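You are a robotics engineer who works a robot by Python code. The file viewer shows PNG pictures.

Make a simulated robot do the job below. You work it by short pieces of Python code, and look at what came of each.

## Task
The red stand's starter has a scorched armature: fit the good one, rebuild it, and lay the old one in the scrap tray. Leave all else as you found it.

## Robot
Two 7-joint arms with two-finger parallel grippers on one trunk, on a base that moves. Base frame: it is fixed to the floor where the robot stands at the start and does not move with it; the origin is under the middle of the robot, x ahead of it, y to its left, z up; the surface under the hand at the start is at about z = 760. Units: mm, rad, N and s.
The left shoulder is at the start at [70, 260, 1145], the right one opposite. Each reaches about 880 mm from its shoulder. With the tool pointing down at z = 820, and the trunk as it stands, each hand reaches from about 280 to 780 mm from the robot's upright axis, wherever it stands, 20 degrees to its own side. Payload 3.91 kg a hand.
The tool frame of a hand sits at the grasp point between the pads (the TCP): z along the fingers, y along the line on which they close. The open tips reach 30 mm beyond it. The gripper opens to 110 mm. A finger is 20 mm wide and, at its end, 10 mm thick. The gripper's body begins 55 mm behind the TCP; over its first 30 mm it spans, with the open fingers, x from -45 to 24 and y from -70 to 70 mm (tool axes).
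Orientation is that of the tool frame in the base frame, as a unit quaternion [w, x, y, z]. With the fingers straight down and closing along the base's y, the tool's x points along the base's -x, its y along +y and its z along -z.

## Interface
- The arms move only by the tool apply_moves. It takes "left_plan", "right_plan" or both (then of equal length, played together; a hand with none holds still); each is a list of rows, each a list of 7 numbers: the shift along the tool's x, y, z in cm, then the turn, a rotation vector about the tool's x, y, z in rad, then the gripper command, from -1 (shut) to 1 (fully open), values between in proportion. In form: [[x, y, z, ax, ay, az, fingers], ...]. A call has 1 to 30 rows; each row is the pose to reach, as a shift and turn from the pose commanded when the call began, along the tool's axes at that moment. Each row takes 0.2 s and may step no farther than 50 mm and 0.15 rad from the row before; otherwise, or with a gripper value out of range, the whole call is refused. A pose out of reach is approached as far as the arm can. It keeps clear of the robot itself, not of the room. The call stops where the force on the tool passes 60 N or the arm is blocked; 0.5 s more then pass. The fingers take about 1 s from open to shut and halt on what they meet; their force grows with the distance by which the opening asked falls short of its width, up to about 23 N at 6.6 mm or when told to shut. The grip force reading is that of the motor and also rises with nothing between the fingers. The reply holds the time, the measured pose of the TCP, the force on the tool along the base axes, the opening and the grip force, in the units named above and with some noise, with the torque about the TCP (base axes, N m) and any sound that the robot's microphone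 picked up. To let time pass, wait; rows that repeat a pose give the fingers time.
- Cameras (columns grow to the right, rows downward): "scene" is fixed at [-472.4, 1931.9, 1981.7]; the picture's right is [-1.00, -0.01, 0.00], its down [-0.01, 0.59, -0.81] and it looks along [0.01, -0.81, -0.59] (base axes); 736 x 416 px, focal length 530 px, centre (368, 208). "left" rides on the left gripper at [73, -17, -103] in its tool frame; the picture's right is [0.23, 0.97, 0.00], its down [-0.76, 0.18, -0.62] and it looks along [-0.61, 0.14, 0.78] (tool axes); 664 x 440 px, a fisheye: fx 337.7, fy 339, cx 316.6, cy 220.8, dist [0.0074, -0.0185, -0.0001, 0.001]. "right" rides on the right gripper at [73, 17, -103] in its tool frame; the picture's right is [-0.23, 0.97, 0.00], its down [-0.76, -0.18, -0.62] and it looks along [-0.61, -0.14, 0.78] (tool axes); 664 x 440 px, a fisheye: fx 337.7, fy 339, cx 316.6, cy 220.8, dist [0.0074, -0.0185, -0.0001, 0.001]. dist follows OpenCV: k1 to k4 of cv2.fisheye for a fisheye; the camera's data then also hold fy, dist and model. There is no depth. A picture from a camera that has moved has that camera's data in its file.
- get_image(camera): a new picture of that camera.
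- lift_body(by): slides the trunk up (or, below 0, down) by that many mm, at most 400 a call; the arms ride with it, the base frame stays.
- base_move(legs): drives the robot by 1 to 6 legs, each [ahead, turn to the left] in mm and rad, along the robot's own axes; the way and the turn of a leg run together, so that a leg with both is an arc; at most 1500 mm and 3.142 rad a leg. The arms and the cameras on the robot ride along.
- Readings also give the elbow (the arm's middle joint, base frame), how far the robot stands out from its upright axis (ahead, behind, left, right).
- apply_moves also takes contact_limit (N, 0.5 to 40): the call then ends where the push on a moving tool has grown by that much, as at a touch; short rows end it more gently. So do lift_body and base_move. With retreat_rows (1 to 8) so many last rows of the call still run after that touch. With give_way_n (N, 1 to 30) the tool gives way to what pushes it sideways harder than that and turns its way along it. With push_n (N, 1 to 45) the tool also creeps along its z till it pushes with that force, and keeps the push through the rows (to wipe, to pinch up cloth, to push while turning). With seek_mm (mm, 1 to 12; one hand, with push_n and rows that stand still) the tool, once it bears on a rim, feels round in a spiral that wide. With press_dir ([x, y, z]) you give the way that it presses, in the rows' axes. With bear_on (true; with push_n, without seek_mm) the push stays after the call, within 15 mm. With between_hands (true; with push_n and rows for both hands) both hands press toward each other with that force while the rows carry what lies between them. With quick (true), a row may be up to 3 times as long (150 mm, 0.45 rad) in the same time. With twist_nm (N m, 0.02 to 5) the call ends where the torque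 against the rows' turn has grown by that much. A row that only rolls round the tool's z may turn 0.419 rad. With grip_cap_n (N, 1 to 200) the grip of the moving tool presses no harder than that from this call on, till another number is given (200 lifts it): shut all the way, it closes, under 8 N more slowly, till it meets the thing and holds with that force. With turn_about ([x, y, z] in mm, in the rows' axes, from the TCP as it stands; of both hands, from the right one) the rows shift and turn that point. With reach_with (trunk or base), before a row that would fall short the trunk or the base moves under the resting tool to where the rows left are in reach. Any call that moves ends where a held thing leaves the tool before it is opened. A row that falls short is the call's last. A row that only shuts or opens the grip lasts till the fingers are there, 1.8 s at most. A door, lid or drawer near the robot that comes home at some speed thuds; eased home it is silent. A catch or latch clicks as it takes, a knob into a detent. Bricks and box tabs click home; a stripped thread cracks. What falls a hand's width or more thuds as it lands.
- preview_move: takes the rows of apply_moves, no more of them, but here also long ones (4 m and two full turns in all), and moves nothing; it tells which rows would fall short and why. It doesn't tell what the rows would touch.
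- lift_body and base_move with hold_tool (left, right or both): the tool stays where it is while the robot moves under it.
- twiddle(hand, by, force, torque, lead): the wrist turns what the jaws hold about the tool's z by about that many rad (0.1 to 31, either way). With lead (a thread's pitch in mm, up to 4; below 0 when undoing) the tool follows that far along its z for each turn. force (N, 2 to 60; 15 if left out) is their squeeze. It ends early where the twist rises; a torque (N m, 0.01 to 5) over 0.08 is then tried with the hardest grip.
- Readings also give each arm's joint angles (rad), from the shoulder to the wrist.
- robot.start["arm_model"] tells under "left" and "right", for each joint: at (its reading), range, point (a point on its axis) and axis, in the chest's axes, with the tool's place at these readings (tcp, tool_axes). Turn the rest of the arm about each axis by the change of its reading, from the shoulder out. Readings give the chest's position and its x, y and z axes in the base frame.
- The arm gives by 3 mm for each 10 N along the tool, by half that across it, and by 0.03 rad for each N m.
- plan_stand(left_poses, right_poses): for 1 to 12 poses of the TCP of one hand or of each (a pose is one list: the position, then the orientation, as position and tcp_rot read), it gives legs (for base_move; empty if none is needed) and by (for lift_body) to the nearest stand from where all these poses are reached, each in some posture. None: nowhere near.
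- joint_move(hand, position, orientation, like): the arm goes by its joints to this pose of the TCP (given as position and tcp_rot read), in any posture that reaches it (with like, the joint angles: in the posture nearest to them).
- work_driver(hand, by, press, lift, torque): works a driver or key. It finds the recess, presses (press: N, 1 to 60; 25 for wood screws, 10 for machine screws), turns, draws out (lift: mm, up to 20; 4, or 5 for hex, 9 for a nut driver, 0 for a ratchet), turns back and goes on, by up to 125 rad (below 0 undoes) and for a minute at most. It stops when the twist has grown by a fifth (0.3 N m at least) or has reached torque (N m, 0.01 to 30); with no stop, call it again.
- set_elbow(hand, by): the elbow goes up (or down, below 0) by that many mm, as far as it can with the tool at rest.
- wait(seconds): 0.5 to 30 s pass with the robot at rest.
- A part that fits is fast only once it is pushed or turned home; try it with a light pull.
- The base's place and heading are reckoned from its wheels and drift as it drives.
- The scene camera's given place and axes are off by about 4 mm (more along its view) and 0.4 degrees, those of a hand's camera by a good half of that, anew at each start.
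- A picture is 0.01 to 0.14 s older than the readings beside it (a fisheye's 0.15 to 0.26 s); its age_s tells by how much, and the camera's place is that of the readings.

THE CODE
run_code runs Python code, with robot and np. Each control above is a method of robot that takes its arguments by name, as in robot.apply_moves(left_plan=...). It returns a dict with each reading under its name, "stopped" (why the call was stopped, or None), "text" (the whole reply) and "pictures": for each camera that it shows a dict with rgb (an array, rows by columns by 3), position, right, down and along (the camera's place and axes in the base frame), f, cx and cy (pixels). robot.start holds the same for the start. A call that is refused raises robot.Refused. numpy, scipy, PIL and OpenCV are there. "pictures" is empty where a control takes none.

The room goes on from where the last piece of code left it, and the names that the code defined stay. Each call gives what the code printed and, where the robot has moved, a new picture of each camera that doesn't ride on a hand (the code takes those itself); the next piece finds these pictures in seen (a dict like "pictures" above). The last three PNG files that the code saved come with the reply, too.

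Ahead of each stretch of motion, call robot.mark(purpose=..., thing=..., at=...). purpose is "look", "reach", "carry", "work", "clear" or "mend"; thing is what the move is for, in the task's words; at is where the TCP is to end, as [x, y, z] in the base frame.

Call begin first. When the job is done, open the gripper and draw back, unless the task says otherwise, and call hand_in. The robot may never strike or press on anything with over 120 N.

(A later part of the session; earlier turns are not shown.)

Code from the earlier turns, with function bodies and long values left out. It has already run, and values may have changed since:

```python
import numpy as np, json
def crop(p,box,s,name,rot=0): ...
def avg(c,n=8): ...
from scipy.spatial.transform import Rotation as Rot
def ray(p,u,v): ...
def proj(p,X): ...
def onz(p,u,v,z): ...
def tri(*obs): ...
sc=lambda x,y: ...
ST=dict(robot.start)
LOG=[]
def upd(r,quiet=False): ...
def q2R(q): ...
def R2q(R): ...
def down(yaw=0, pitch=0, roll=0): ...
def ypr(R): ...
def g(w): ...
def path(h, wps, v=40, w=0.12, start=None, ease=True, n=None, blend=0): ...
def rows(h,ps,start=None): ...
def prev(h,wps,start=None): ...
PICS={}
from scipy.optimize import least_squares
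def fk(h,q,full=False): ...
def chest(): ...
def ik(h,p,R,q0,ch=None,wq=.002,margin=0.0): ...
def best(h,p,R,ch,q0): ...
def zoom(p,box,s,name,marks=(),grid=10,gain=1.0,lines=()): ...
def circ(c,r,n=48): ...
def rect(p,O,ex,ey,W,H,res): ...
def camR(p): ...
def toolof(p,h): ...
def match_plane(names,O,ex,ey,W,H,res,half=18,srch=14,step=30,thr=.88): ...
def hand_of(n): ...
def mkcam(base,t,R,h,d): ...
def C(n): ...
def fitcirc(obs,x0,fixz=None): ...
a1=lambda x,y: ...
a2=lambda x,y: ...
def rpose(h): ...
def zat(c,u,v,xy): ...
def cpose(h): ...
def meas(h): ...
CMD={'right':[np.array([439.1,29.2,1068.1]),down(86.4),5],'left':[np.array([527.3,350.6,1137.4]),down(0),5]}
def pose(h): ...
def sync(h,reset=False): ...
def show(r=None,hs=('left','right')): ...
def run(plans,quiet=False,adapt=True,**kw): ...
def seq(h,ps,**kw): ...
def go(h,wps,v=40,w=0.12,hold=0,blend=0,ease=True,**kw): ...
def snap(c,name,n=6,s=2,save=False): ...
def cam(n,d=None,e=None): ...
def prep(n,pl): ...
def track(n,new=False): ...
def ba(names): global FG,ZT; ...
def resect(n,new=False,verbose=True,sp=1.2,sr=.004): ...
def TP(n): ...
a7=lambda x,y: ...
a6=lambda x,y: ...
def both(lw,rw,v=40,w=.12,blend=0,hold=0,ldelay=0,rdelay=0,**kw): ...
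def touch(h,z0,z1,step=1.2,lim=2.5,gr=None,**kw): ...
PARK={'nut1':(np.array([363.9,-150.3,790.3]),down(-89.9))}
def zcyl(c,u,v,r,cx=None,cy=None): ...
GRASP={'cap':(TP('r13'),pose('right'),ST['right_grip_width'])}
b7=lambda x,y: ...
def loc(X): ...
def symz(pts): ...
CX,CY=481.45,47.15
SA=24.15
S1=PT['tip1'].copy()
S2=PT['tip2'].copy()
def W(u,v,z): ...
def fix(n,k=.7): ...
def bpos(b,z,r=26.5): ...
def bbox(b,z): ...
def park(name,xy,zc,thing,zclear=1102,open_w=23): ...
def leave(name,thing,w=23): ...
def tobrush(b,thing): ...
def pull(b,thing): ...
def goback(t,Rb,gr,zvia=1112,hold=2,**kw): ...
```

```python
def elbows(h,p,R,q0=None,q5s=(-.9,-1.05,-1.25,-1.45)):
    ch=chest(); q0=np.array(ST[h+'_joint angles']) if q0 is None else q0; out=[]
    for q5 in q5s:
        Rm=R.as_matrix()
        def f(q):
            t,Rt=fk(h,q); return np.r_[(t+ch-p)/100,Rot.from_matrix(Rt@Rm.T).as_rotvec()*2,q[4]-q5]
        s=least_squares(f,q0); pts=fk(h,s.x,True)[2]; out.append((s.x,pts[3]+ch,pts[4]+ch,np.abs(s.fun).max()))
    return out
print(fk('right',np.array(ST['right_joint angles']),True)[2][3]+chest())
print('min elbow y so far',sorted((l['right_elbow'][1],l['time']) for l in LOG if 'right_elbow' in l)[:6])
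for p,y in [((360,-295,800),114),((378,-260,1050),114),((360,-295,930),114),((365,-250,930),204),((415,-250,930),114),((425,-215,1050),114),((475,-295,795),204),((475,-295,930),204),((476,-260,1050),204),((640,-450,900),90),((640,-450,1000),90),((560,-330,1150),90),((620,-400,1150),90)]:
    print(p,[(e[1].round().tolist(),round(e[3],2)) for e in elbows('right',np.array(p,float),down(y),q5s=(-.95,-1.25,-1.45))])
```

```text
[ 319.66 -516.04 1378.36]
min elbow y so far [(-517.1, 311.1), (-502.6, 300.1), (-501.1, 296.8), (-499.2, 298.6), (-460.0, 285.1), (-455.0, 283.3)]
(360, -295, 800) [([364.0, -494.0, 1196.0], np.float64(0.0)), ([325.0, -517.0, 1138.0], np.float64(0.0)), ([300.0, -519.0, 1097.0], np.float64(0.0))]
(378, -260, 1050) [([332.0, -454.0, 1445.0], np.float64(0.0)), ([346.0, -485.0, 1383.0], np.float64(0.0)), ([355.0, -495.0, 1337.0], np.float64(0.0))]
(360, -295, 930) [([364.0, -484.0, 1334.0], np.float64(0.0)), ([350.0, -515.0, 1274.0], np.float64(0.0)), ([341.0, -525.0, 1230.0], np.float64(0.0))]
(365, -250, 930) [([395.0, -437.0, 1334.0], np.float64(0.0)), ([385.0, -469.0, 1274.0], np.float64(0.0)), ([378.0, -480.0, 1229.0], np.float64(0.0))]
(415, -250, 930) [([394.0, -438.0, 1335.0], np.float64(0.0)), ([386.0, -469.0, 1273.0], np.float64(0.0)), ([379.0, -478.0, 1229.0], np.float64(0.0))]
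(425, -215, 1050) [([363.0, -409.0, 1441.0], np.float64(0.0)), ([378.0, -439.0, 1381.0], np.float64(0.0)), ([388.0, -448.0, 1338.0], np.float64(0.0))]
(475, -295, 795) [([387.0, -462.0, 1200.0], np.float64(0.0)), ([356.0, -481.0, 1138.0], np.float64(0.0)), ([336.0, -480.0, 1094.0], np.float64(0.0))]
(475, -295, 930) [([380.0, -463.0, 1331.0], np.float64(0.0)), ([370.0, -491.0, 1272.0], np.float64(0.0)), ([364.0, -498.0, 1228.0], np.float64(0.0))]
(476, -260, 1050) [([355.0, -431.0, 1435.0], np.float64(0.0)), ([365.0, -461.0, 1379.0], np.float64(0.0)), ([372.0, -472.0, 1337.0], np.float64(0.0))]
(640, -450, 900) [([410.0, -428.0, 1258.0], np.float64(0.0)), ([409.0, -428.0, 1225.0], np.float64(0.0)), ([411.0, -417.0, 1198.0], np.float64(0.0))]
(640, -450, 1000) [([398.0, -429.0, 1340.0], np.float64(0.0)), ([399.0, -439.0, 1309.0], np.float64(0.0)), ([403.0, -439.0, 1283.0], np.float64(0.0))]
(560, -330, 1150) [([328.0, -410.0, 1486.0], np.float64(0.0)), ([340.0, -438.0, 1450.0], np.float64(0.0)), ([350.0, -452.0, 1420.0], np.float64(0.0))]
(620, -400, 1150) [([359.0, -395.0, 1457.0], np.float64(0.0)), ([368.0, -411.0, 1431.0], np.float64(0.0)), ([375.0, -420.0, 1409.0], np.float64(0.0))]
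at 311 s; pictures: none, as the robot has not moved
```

```python
_run=run
def run(plans,**kw):
    r=_run(plans,**kw)
    if ('contact_limit' not in kw and 'push_n' not in kw and 'twist_nm' not in kw and r['stopped']) or 'out of reach' in r['text'] or 'leant' in r['text']:
        show(r); raise RuntimeError('unplanned stop')
    return r
robot.mark(purpose='mend',thing='left-hand brush, to a spot farther from the wall',at=[415,-245,801])
Rb=down(114)
go('right',[((408,-250,1000),Rb),((415,-245,930),Rb),((415,-245,811),Rb)],blend=.6); print(ST['right_elbow'])
r=touch('right',804.5,797); PARK['D']=pose('right'); snap('right','rpD')
if r['stopped']:
    c=leave('D','left-hand brush'); zoom(c,(230,60,410,240),5,'b.png',gain=1.4)
    robot.mark(purpose='reach',thing='brush plate',at=[CX,CY,1044])
    goback((CX,CY,1062),down(SA+180),g(78))
    snap('right','rhP'); c=resect('rhP'); print(loc(TP('rhP')[0]))
    HOLD=[W(a*9,b*32.7,1019.7) for a in(1,-1) for b in(1,-1)]+[W(b*32.7,a*9,1019.7) for a in(1,-1) for b in(1,-1)]
    zoom(c,(200,40,440,270),6,'a.png',gain=1.3,marks=[S1,S2]+HOLD)
```

```text
t 313.3 stopped: None
r cmd [ 414.21 -244.18  811.04] [114.17   0.06   0.04] meas [ 413.42 -243.35  811.08] [114.35   0.12   0.07] F [-0.7, -0.7, 0.5] T [0.04, 0.0, -0.02] w 10.9 gf 23.0 q [1.489, 0.565, -2.168, 1.974, -0.99, -0.302, 0.913]
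  | right joints allow a turn about the tool's z of: [2.094, -4.014]
  | stops so far: 1
[398.9, -441.0, 1205.3]
t 315.2 stopped: stopped in row 7 (right hand): the force on the tool changed by as much as was asked; the commanded pose now lies on the row's line, as far along as the tool got
r cmd [ 414.   -244.67  801.16] [114.33   0.11   0.07] meas [ 414.   -244.67  801.16] [114.33   0.11   0.07] F [0.6, -0.2, -0.3] T [0.0, -0.01, 0.03] w 10.9 gf 23.1 q [1.463, 0.562, -2.169, 1.95, -0.976, -0.312, 0.894]
  | right joints allow a turn about the tool's z of: [2.094, -4.014]
  | stops so far: 1
  | stopped in row 7 (right hand): the force on the tool changed by as much as was asked; the commanded pose now lies on the row's line, as far along as the tool got
t 320.8 stopped: None
r cmd [ 480.44   47.47 1061.64] [-155.93   -0.09   -0.06] meas [ 479.42   47.8  1061.28] [-156.01   -0.18   -0.12] F [0.52, -0.07, -0.21] T [0.0, 0.01, 0.0] w 77.8 gf 0.1 q [2.018, -0.147, -1.957, 1.567, -1.112, 0.442, -0.258]
  | right joints allow a turn about the tool's z of: [3.316, -2.967]
  | stops so far: 1
rhP marks {'sheet': 15, 'table': 42} rms 0.26 tcp [ 480.21   48.09 1061.27] [-156.09   -0.18   -0.22] sd [0.4  0.31 0.14] minus cmd [-0.22  0.62 -0.37]
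[  -0.74    1.36 1061.27]
at 321 s; pictures: scene, b.png, a.png
```

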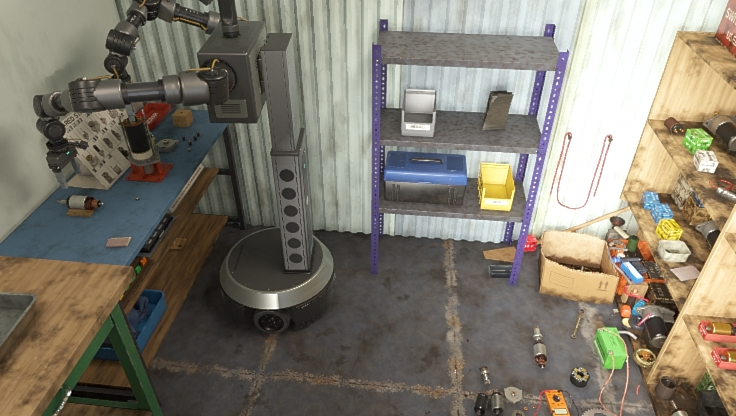

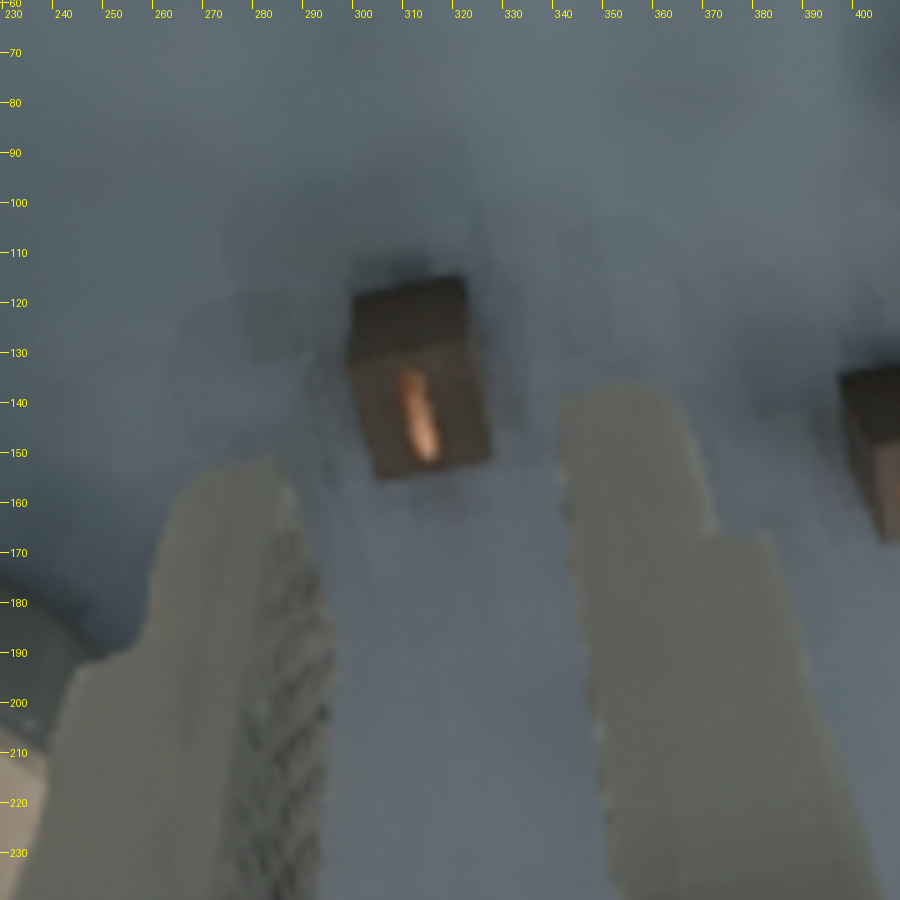

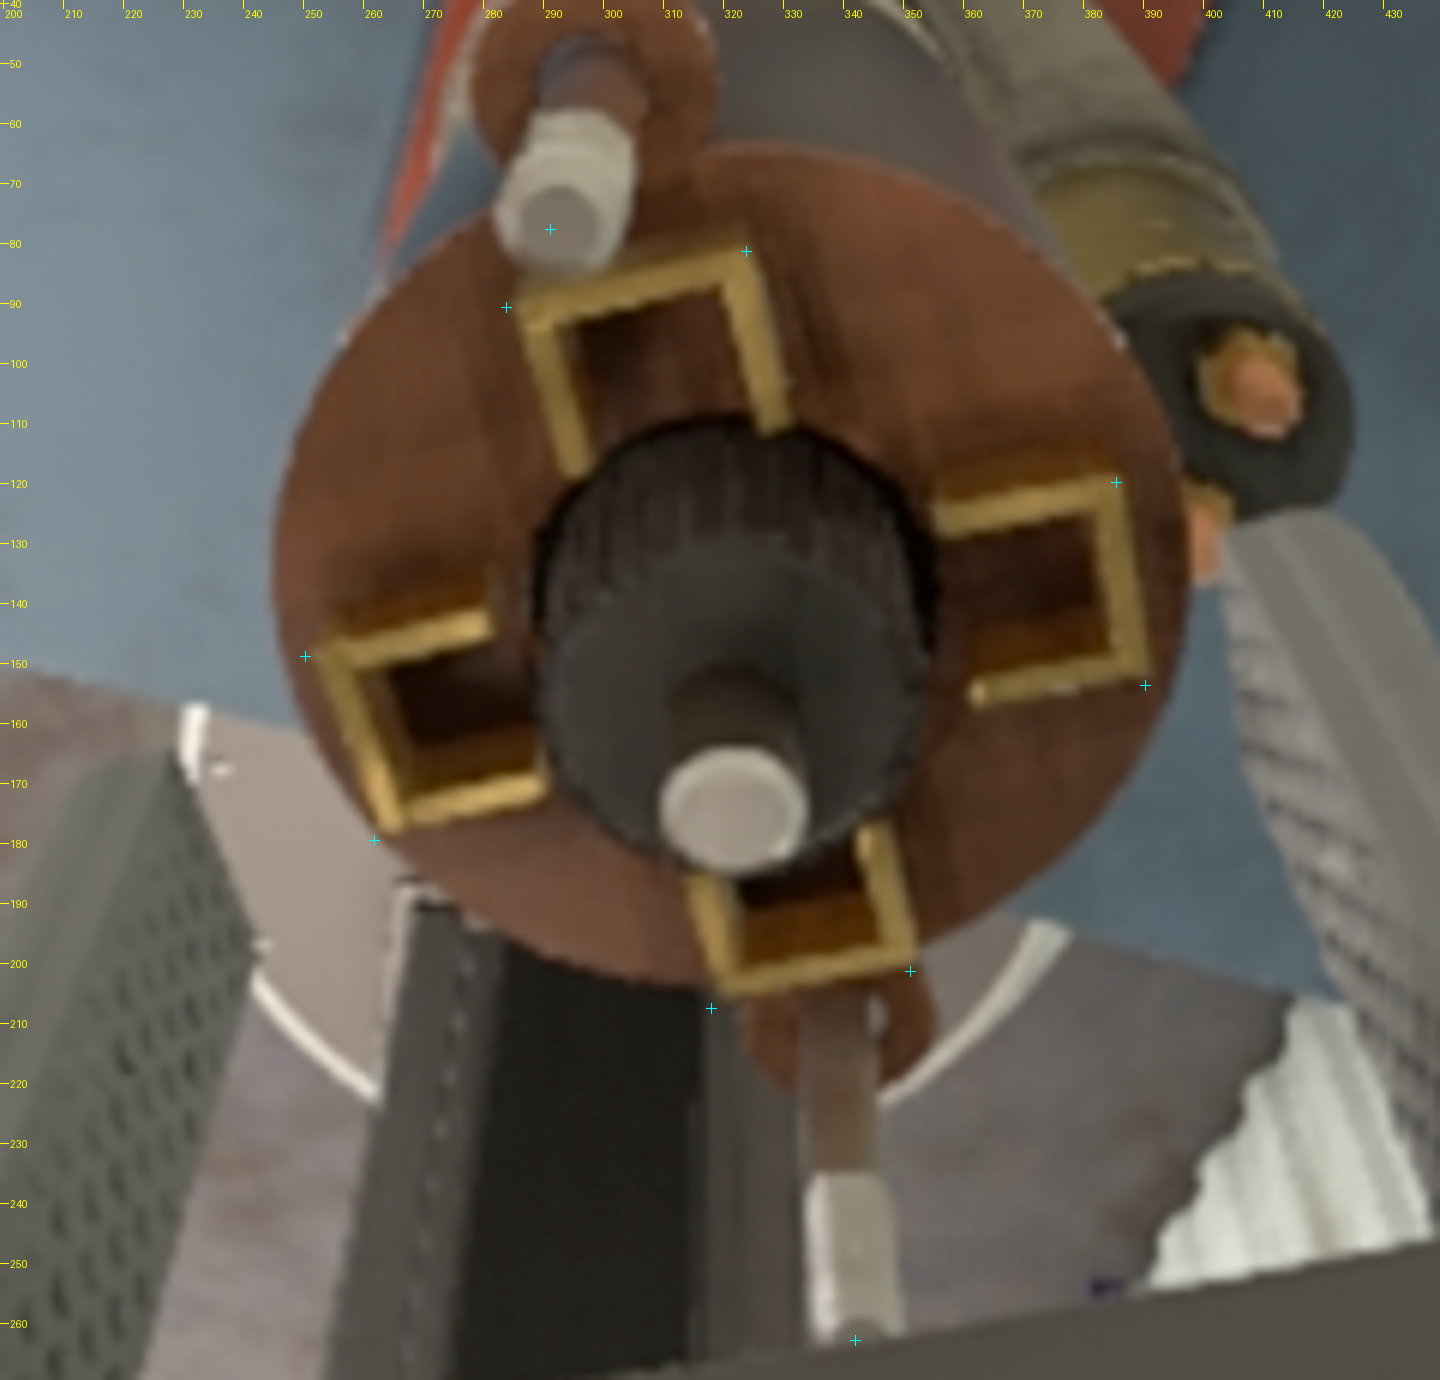

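```python
fix('rhP',1.0); Rb=down(SA+180)
r=seq('right',[(W(0,-.3,z),Rb,g(76)) for z in(1057,1052,1048,1046,1044.5,1044.5)],contact_limit=3,adapt=False)
p,R=pose('right'); seq('right',[(p,R,-1)]*2,adapt=False)
snap('right','rgP'); c=resect('rgP'); print(loc(TP('rgP')[0])); GRASP['plate']=(TP('rgP'),pose('right'),ST['right_grip_width'])
zoom(c,(200,40,440,270),5,'b.png',gain=1.3,marks=[S1,S2]+HOLD)
if 62<ST['right_grip_width']<66:
    robot.mark(purpose='work',thing='brush plate, off the studs',at=[CX,CY,1095])
    r=seq('right',[(p+[0,0,z],R,-1) for z in(1.5,3.5,6,9,13,17,21,25,25)],contact_limit=15,adapt=False)
    snap('right','ruP'); c=resect('ruP'); print(loc(TP('ruP')[0]))
    zoom(c,(200,40,440,270),5,'a.png',gain=1.3,marks=[S1,S2])
```

```text
t 322.1 stopped: None
r cmd [ 481.57   46.88 1044.5 ] [-155.85   -0.      0.  ] meas [ 482.39   46.34 1045.33] [-155.63    0.07    0.36] F [-0.4, -0.2, -0.3] T [0.01, 0.01, -0.02] w 75.7 gf 0.1 q [1.991, -0.159, -1.979, 1.555, -1.107, 0.422, -0.272]
  | right joints allow a turn about the tool's z of: [3.316, -2.967]
  | stops so far: 1
t 323.7 stopped: None
r cmd [ 481.57   46.88 1044.5 ] [-155.85   -0.      0.  ] meas [ 482.39   46.72 1045.34] [-155.55    0.07    0.35] F [-0.35, 0.38, 0.28] T [0.06, 0.03, -0.01] w 64.1 gf 22.5 q [1.99, -0.159, -1.979, 1.553, -1.107, 0.422, -0.274]
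  | right joints allow a turn about the tool's z of: [3.316, -2.967]
  | stops so far: 1
rgP marks {'sheet': 15, 'table': 42} rms 0.3 tcp [ 482.69   46.87 1045.03] [-155.63    0.08    0.34] sd [0.39 0.3  0.13] minus cmd [ 1.12 -0.    0.53]
[   1.02   -0.76 1045.03]
t 325.6 stopped: None
r cmd [ 481.57   46.88 1069.5 ] [-155.85   -0.      0.  ] meas [ 482.23   47.85 1069.74] [-155.59    0.06    0.33] F [-1.0, 0.1, -0.6] T [0.01, -0.01, -0.01] w 64.1 gf 23.3 q [2.033, -0.154, -1.955, 1.545, -1.129, 0.468, -0.283]
  | right joints allow a turn about the tool's z of: [3.316, -2.967]
  | stops so far: 1
ruP marks {'sheet': 16, 'table': 45} rms 0.37 tcp [ 482.76   47.29 1065.88] [-155.7     0.12    0.35] sd [0.41 0.31 0.14] minus cmd [ 1.18  0.41 -3.62]
[   1.25   -0.41 1065.88]
at 326 s; pictures: scene, b.png, a.png
```

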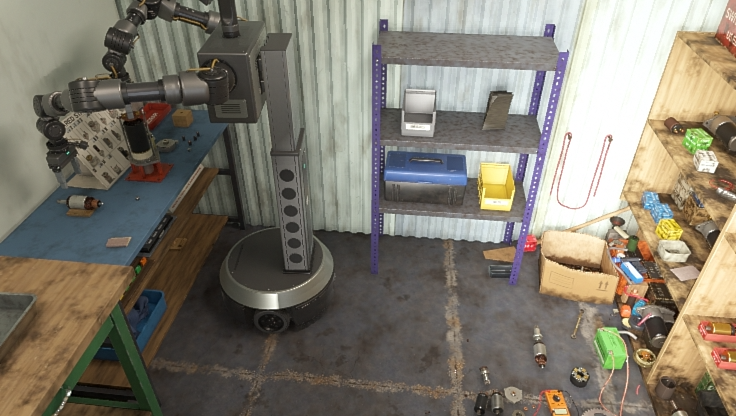

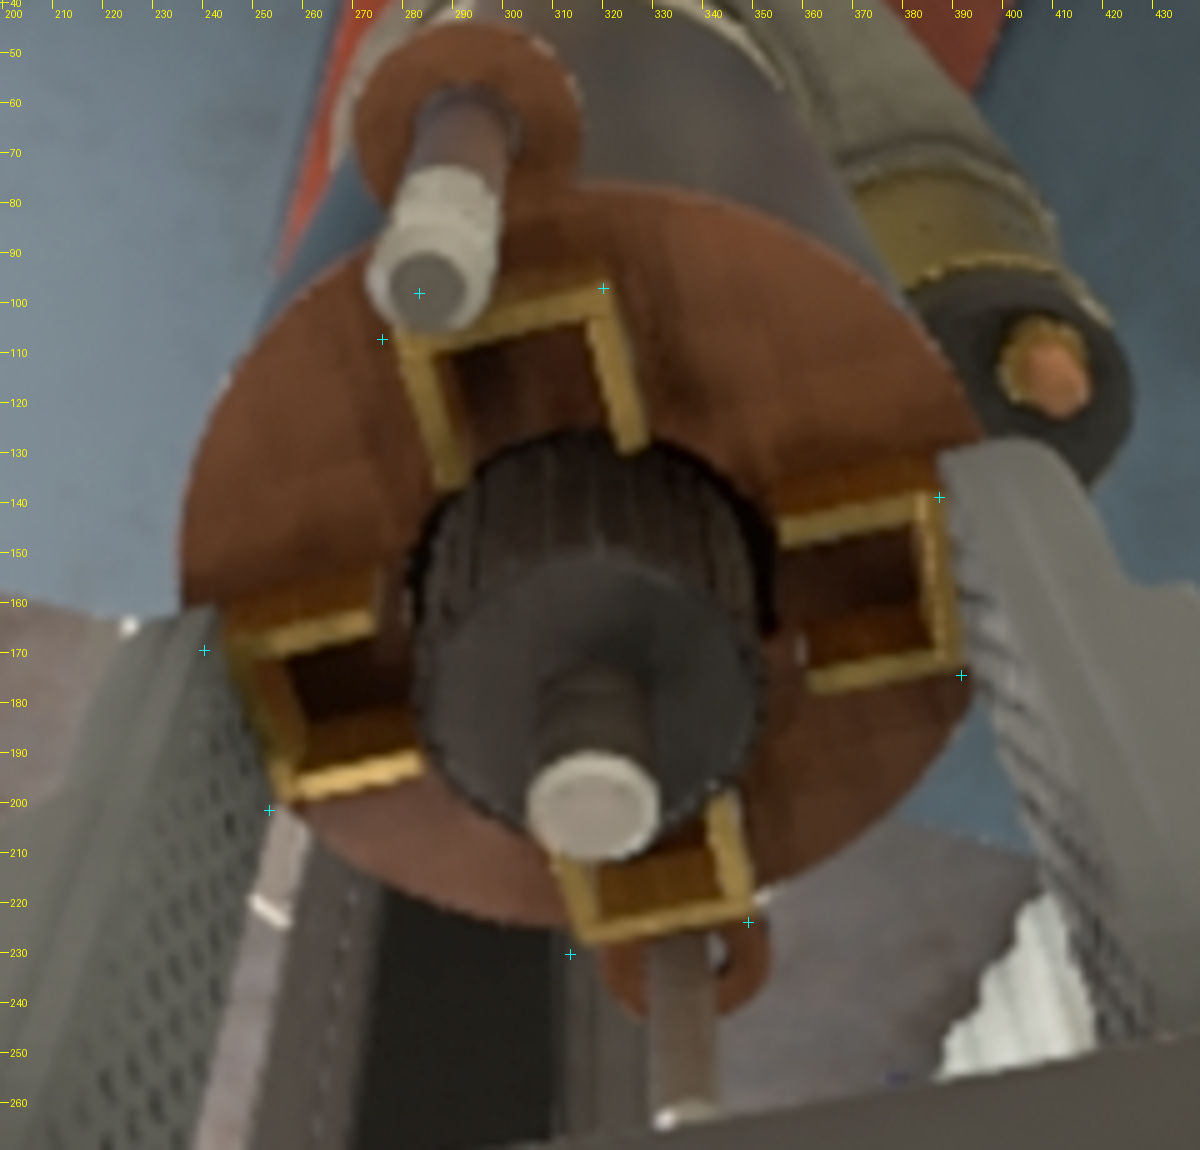

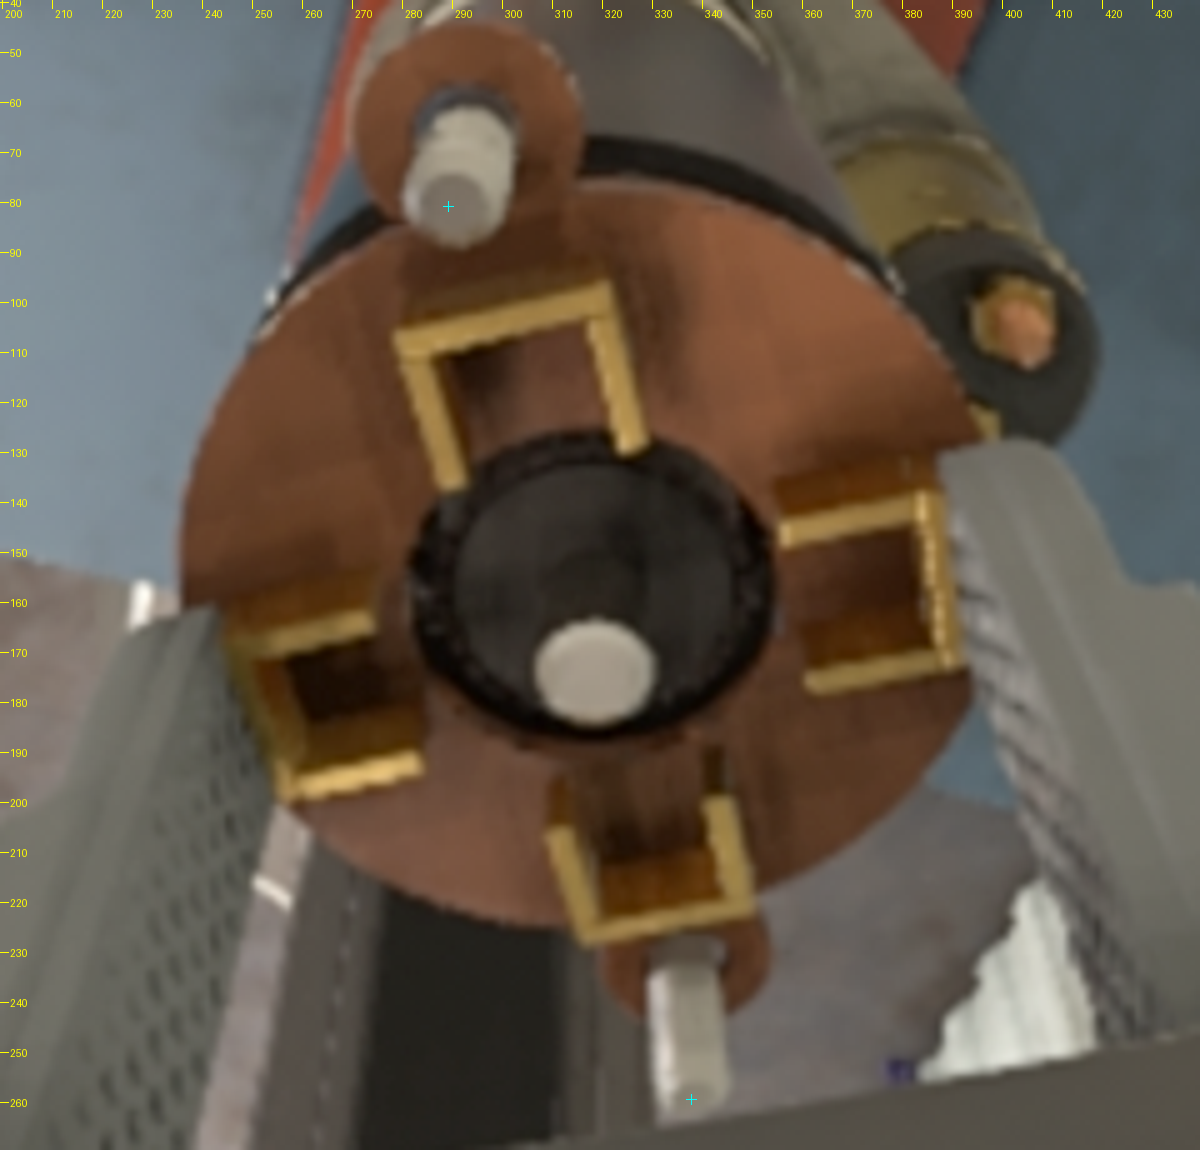

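```python
robot.mark(purpose='carry',thing='brush plate, to the bench',at=[482,-283,797])
p,R=pose('right')
ps=[(p+[0,0,z],R,-1) for z in(5,13,24,38)]+path('right',[((481,-30,1122),R),((481,-170,1050),R),((482,-270,910),R),((482,-283,860),R),((482,-283,812),R)],start=(p+[0,0,38],R),blend=.6)
run({'right':ps}); print(ST['right_elbow'])
r=touch('right',803,791,step=1.4); PARK['plate']=pose('right'); snap('right','rpP'); crop(PICS['rpP'],(0,0,664,440),2,'a.png')
```

```text
t 329.9 stopped: None
r cmd [ 483.1  -283.15  812.24] [-155.78    0.01    0.1 ] meas [ 486.39 -283.6   812.96] [-155.55    0.06    0.41] F [0.0, 1.1, -1.2] T [-0.03, 0.05, -0.03] w 64.1 gf 23.5 q [1.524, 0.588, -2.175, 1.723, -0.958, -0.131, -0.892]
  | right joints allow a turn about the tool's z of: [4.014, -2.094]
  | stops so far: 1
[396.5, -447.5, 1217.6]
t 332.0 stopped: stopped in row 8 (right hand): the force on the tool changed by as much as was asked; the commanded pose now lies on the row's line, as far along as the tool got
r cmd [ 484.48 -284.13  800.7 ] [-155.59    0.09    0.39] meas [ 484.48 -284.13  800.7 ] [-155.59    0.09    0.39] F [-0.6, 0.4, 2.0] T [-0.01, 0.01, 0.01] w 64.1 gf 22.8 q [1.464, 0.599, -2.117, 1.688, -0.981, -0.161, -0.929]
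  | right joints allow a turn about the tool's z of: [4.014, -2.094]
  | stops so far: 1
  | stopped in row 8 (right hand): the force on the tool changed by as much as was asked; the commanded pose now lies on the row's line, as far along as the tool got
at 332 s; pictures: scene, a.png
```

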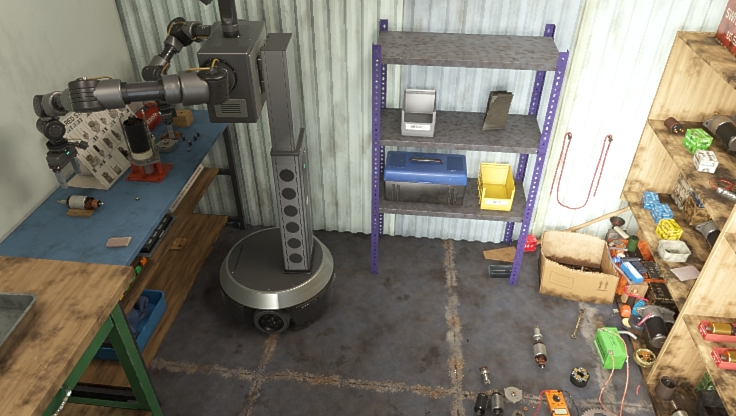

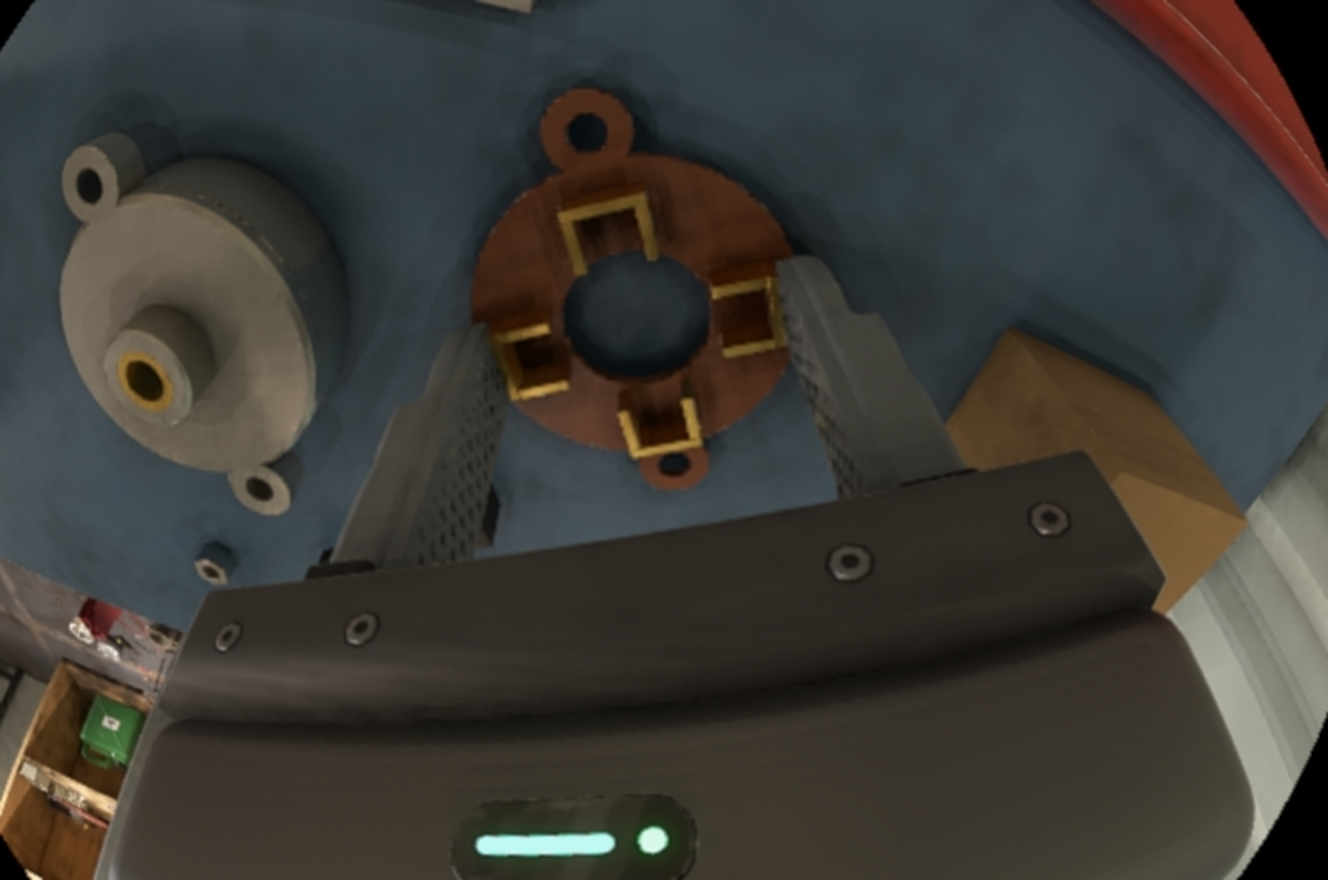

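```python
c=leave('plate','brush plate',w=76); crop(PICS['rqplate'],(132,20,532,300),2.5,'b.png')
robot.mark(purpose='reach',thing='scorched armature',at=[CX,CY,1044])
p,R=pose('right'); Rb=down(SA+90); Rm=lambda f:R*Rot.from_rotvec(f*(R.inv()*Rb).as_rotvec())
go('right',[((483,-280,870),R),((482,-255,930),Rm(.15)),((481,-165,1060),Rm(.5),g(48)),((481,-20,1112),Rm(.9)),((CX,CY,1108),Rb),((CX,CY,1075),Rb)],blend=.5,hold=2)
snap('right','rhO'); c=resect('rhO'); print(loc(TP('rhO')[0]))
zoom(c,(200,40,440,270),6,'a.png',gain=1.6,marks=[S1,S2,(CX,CY,1043)],lines=[circ((CX,CY,1007.5),38.5),circ((CX,CY,1029),15,24)])
```

```text
t 337.9 stopped: None
r cmd [ 481.63   46.64 1075.97] [114.09   0.1    0.12] meas [ 481.81   46.13 1076.94] [114.02   0.21   0.24] F [0.05, 0.19, -0.25] T [0.0, 0.02, -0.01] w 48.1 gf 0.1 q [2.011, -0.134, -1.895, 1.538, -1.197, 0.454, 1.265]
  | right joints allow a turn about the tool's z of: [1.745, -3.491]
  | stops so far: 1
rhO marks {'sheet': 44, 'table': 13} rms 0.34 tcp [ 481.71   46.3  1076.98] [114.     0.12   0.37] sd [0.31 0.23 0.24] minus cmd [ 0.08 -0.34  1.01]
[  -0.11   -0.89 1076.98]
at 338 s; pictures: scene, b.png, a.png
```

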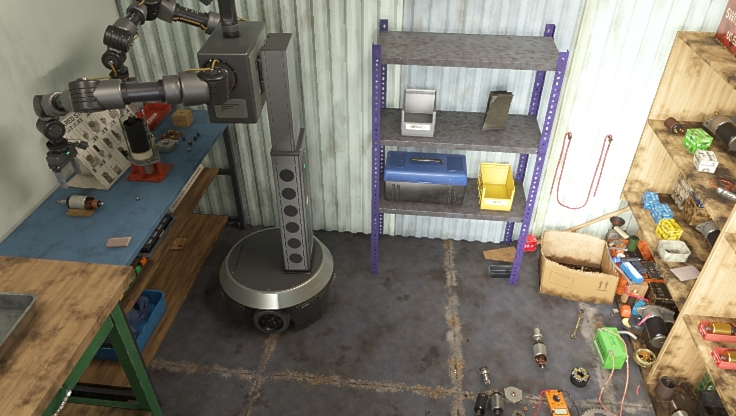

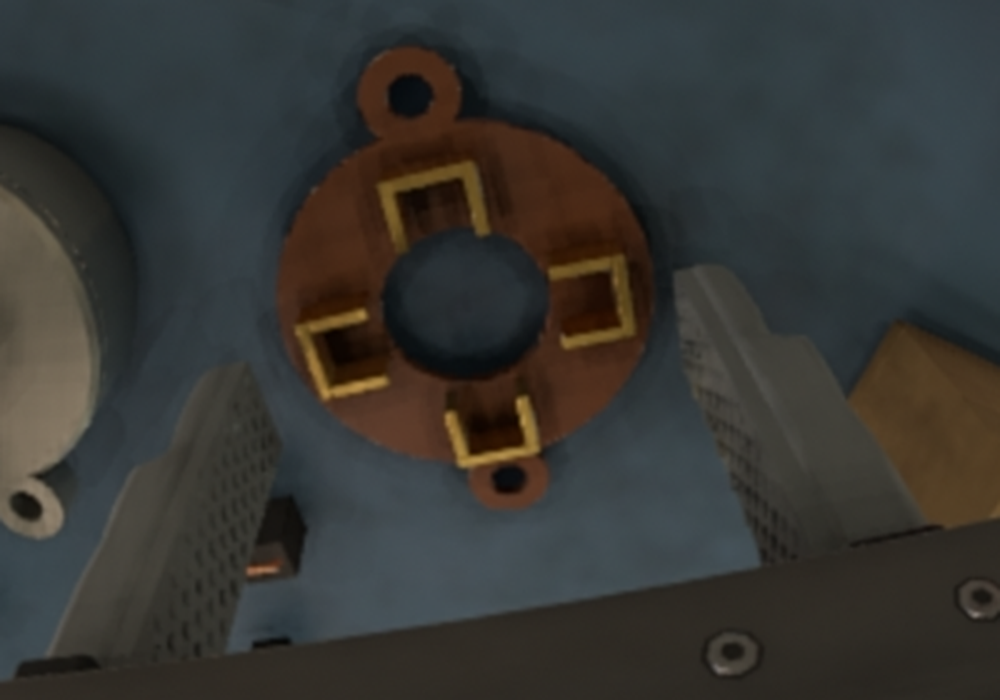

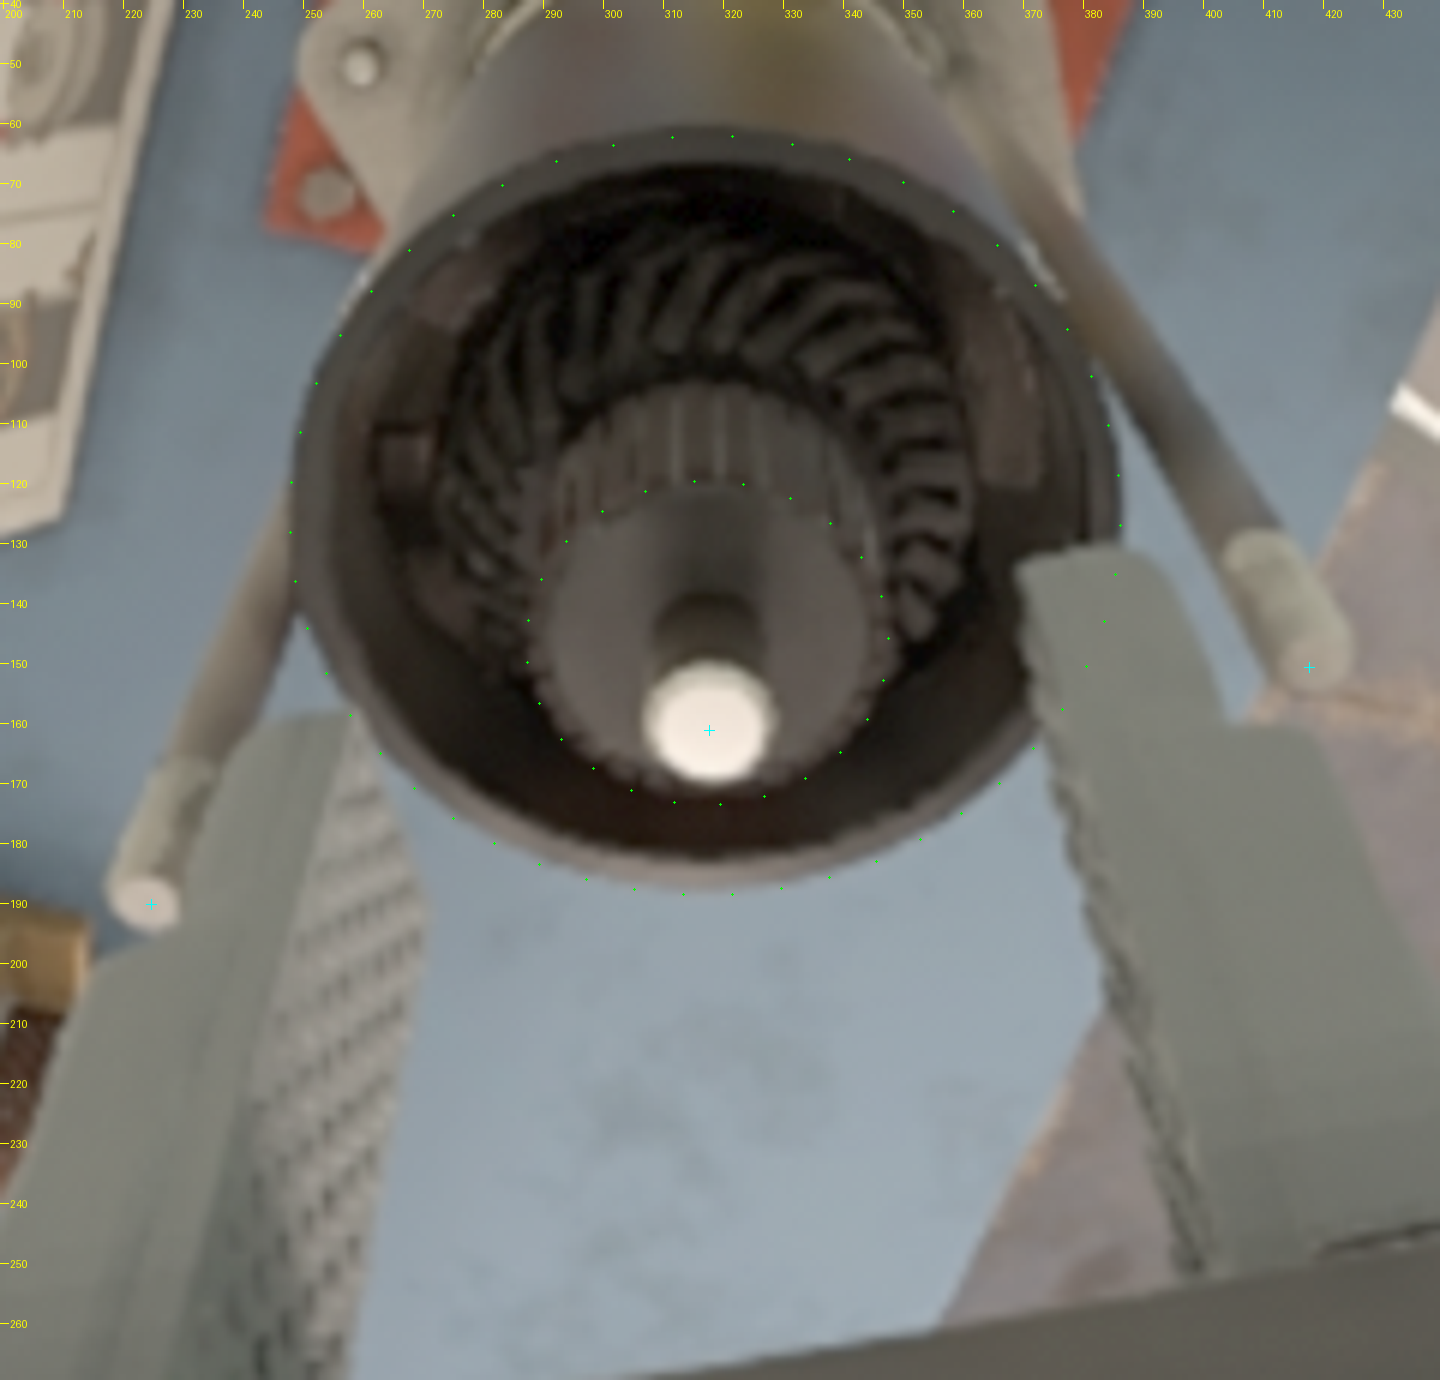

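```python
fix('rhO',1.0); Rb=down(SA+90)
r=seq('right',[(W(0,-.3,z),Rb,g(40)) for z in(1074,1069,1064,1059,1054,1049,1046,1044,1044)],contact_limit=4,adapt=False)
p,R=pose('right'); seq('right',[(p,R,-1)]*2,adapt=False)
snap('right','rgO'); c=resect('rgO'); print(loc(TP('rgO')[0])); GRASP['old']=(TP('rgO'),pose('right'),ST['right_grip_width'])
zoom(c,(220,60,420,270),5,'b.png',gain=1.5,marks=[S1,S2,(CX,CY,1043)])
if 27<ST['right_grip_width']<32:
    robot.mark(purpose='work',thing='scorched armature, out of the housing',at=[CX,CY,1215])
    r=seq('right',[(p+[0,0,z],R,-1) for z in(1.5,3.5,6,9,13,17,21,25,25,25)],contact_limit=25,adapt=False)
    snap('right','ruO'); c=resect('ruO'); print(loc(TP('ruO')[0]))
    zoom(c,(220,60,420,270),5,'a.png',gain=1.5,marks=[S1,S2])
```

```text
t 339.9 stopped: None
r cmd [ 481.57   46.88 1044.  ] [114.15  -0.     0.  ] meas [ 480.98   46.99 1042.02] [114.11   0.01  -0.22] F [-0.4, 0.2, -0.1] T [0.02, 0.04, 0.01] w 40.3 gf 0.0 q [1.946, -0.143, -1.92, 1.548, -1.173, 0.379, 1.281]
  | right joints allow a turn about the tool's z of: [1.745, -3.316]
  | stops so far: 1
t 340.8 stopped: None
r cmd [ 481.57   46.88 1044.  ] [114.15  -0.     0.  ] meas [ 481.16   47.03 1041.96] [114.11   0.02  -0.12] F [0.04, 0.16, 0.14] T [0.02, -0.01, 0.02] w 29.4 gf 22.7 q [1.946, -0.143, -1.92, 1.545, -1.173, 0.379, 1.279]
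  | right joints allow a turn about the tool's z of: [1.745, -3.316]
  | stops so far: 1
rgO marks {'sheet': 40, 'table': 6} rms 0.25 tcp [ 481.94   46.93 1042.91] [114.05  -0.02  -0.05] sd [0.33 0.23 0.26] minus cmd [ 0.37  0.05 -1.09]
[   0.36   -0.4  1042.91]
t 343.6 stopped: None
r cmd [ 481.57   46.88 1069.  ] [114.15  -0.     0.  ] meas [ 481.06   47.65 1067.22] [114.05  -0.03  -0.05] F [-0.19, 0.28, -9.47] T [0.02, -0.01, 0.0] w 29.4 gf 22.5 q [1.99, -0.136, -1.89, 1.545, -1.201, 0.421, 1.274]
  | right joints allow a turn about the tool's z of: [1.745, -3.491]
  | stops so far: 1
ruO marks {'sheet': 43, 'table': 8} rms 0.31 tcp [ 482.62   47.11 1068.29] [114.06  -0.02  -0.03] sd [0.33 0.23 0.27] minus cmd [ 1.05  0.24 -0.71]
[   1.05   -0.51 1068.29]
at 344 s; pictures: scene, b.png, a.png
```

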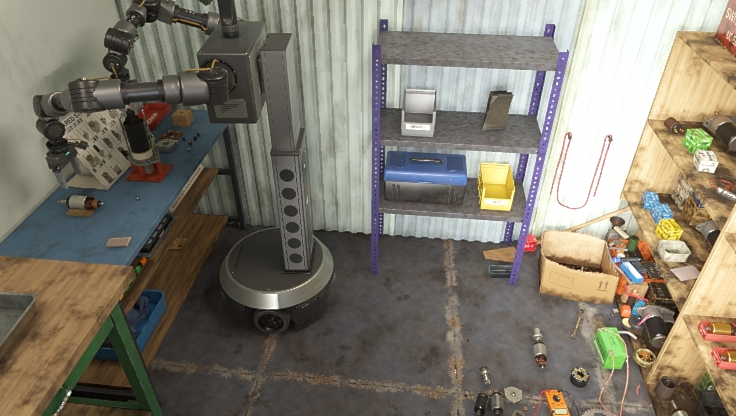

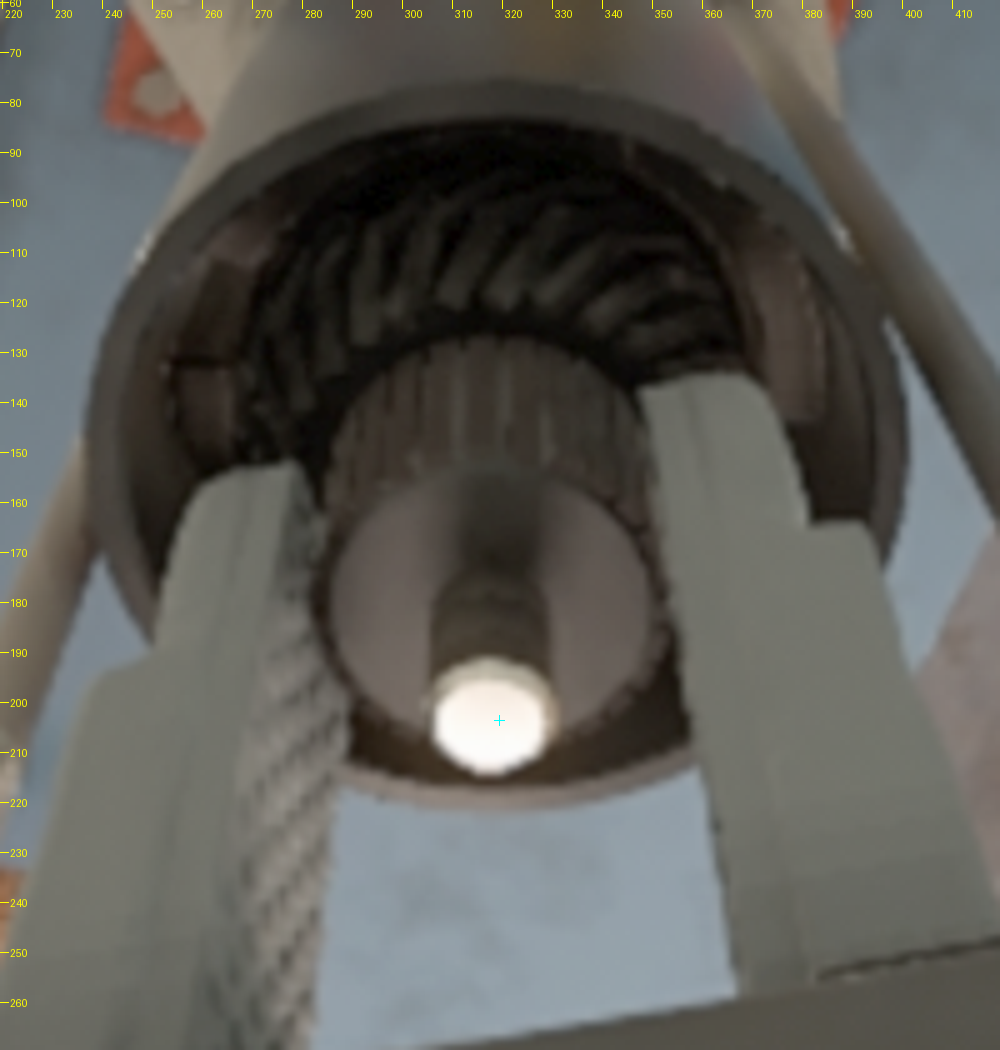

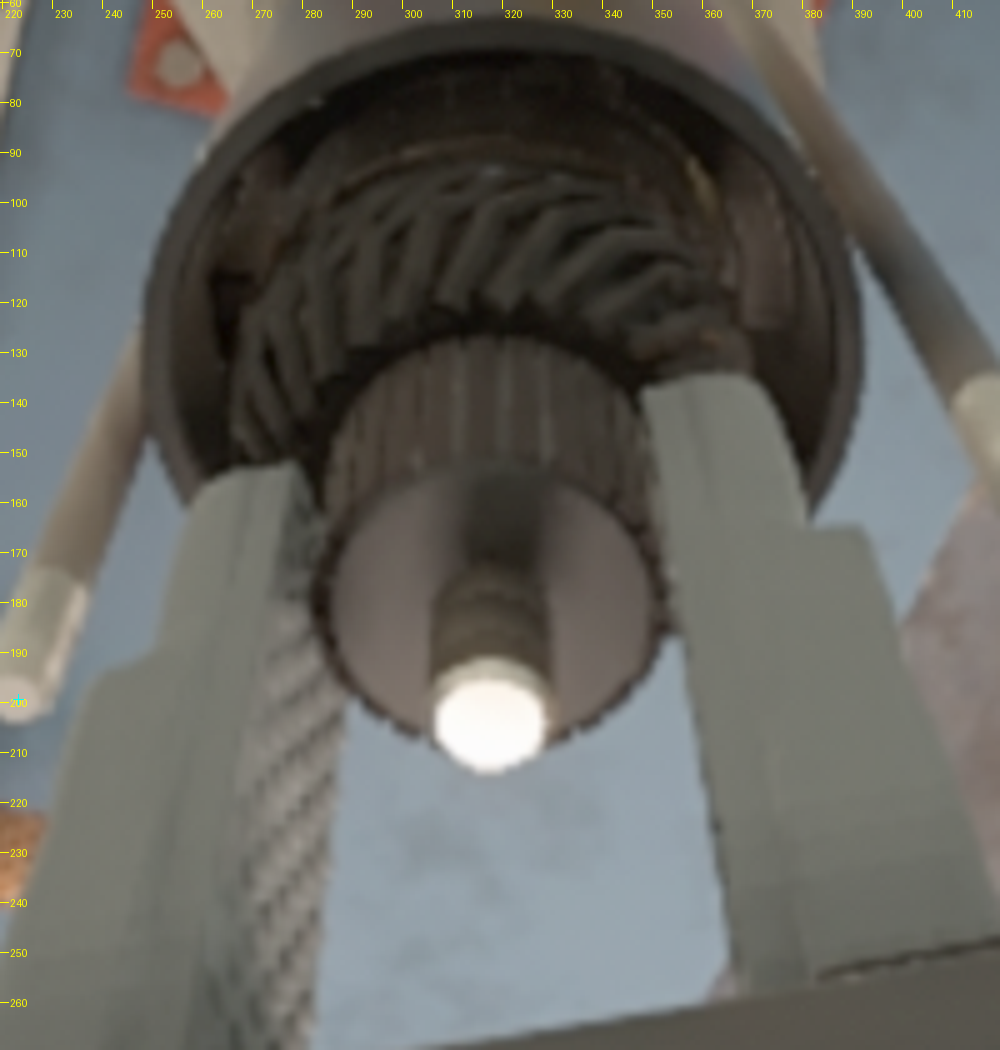

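```python
track('l6'); resect('l6')
zoom(C('l6'),(250,0,390,220),6,'a.png',gain=1.1)
zoom(C('r7'),(500,90,580,220),9,'b.png',gain=1.1)
zoom(C('r0'),(95,45,260,175),8,'c.png',gain=1.3)
```

```text
l6 marks {'sheet': 17, 'table': 27} rms 1.02 tcp [638.05 311.81 930.42] [-3.36  0.41 -0.53] sd [0.2  0.26 0.09] minus cmd [-1.16  1.28 -0.26]
at 344 s; pictures: a.png, b.png, c.png
```

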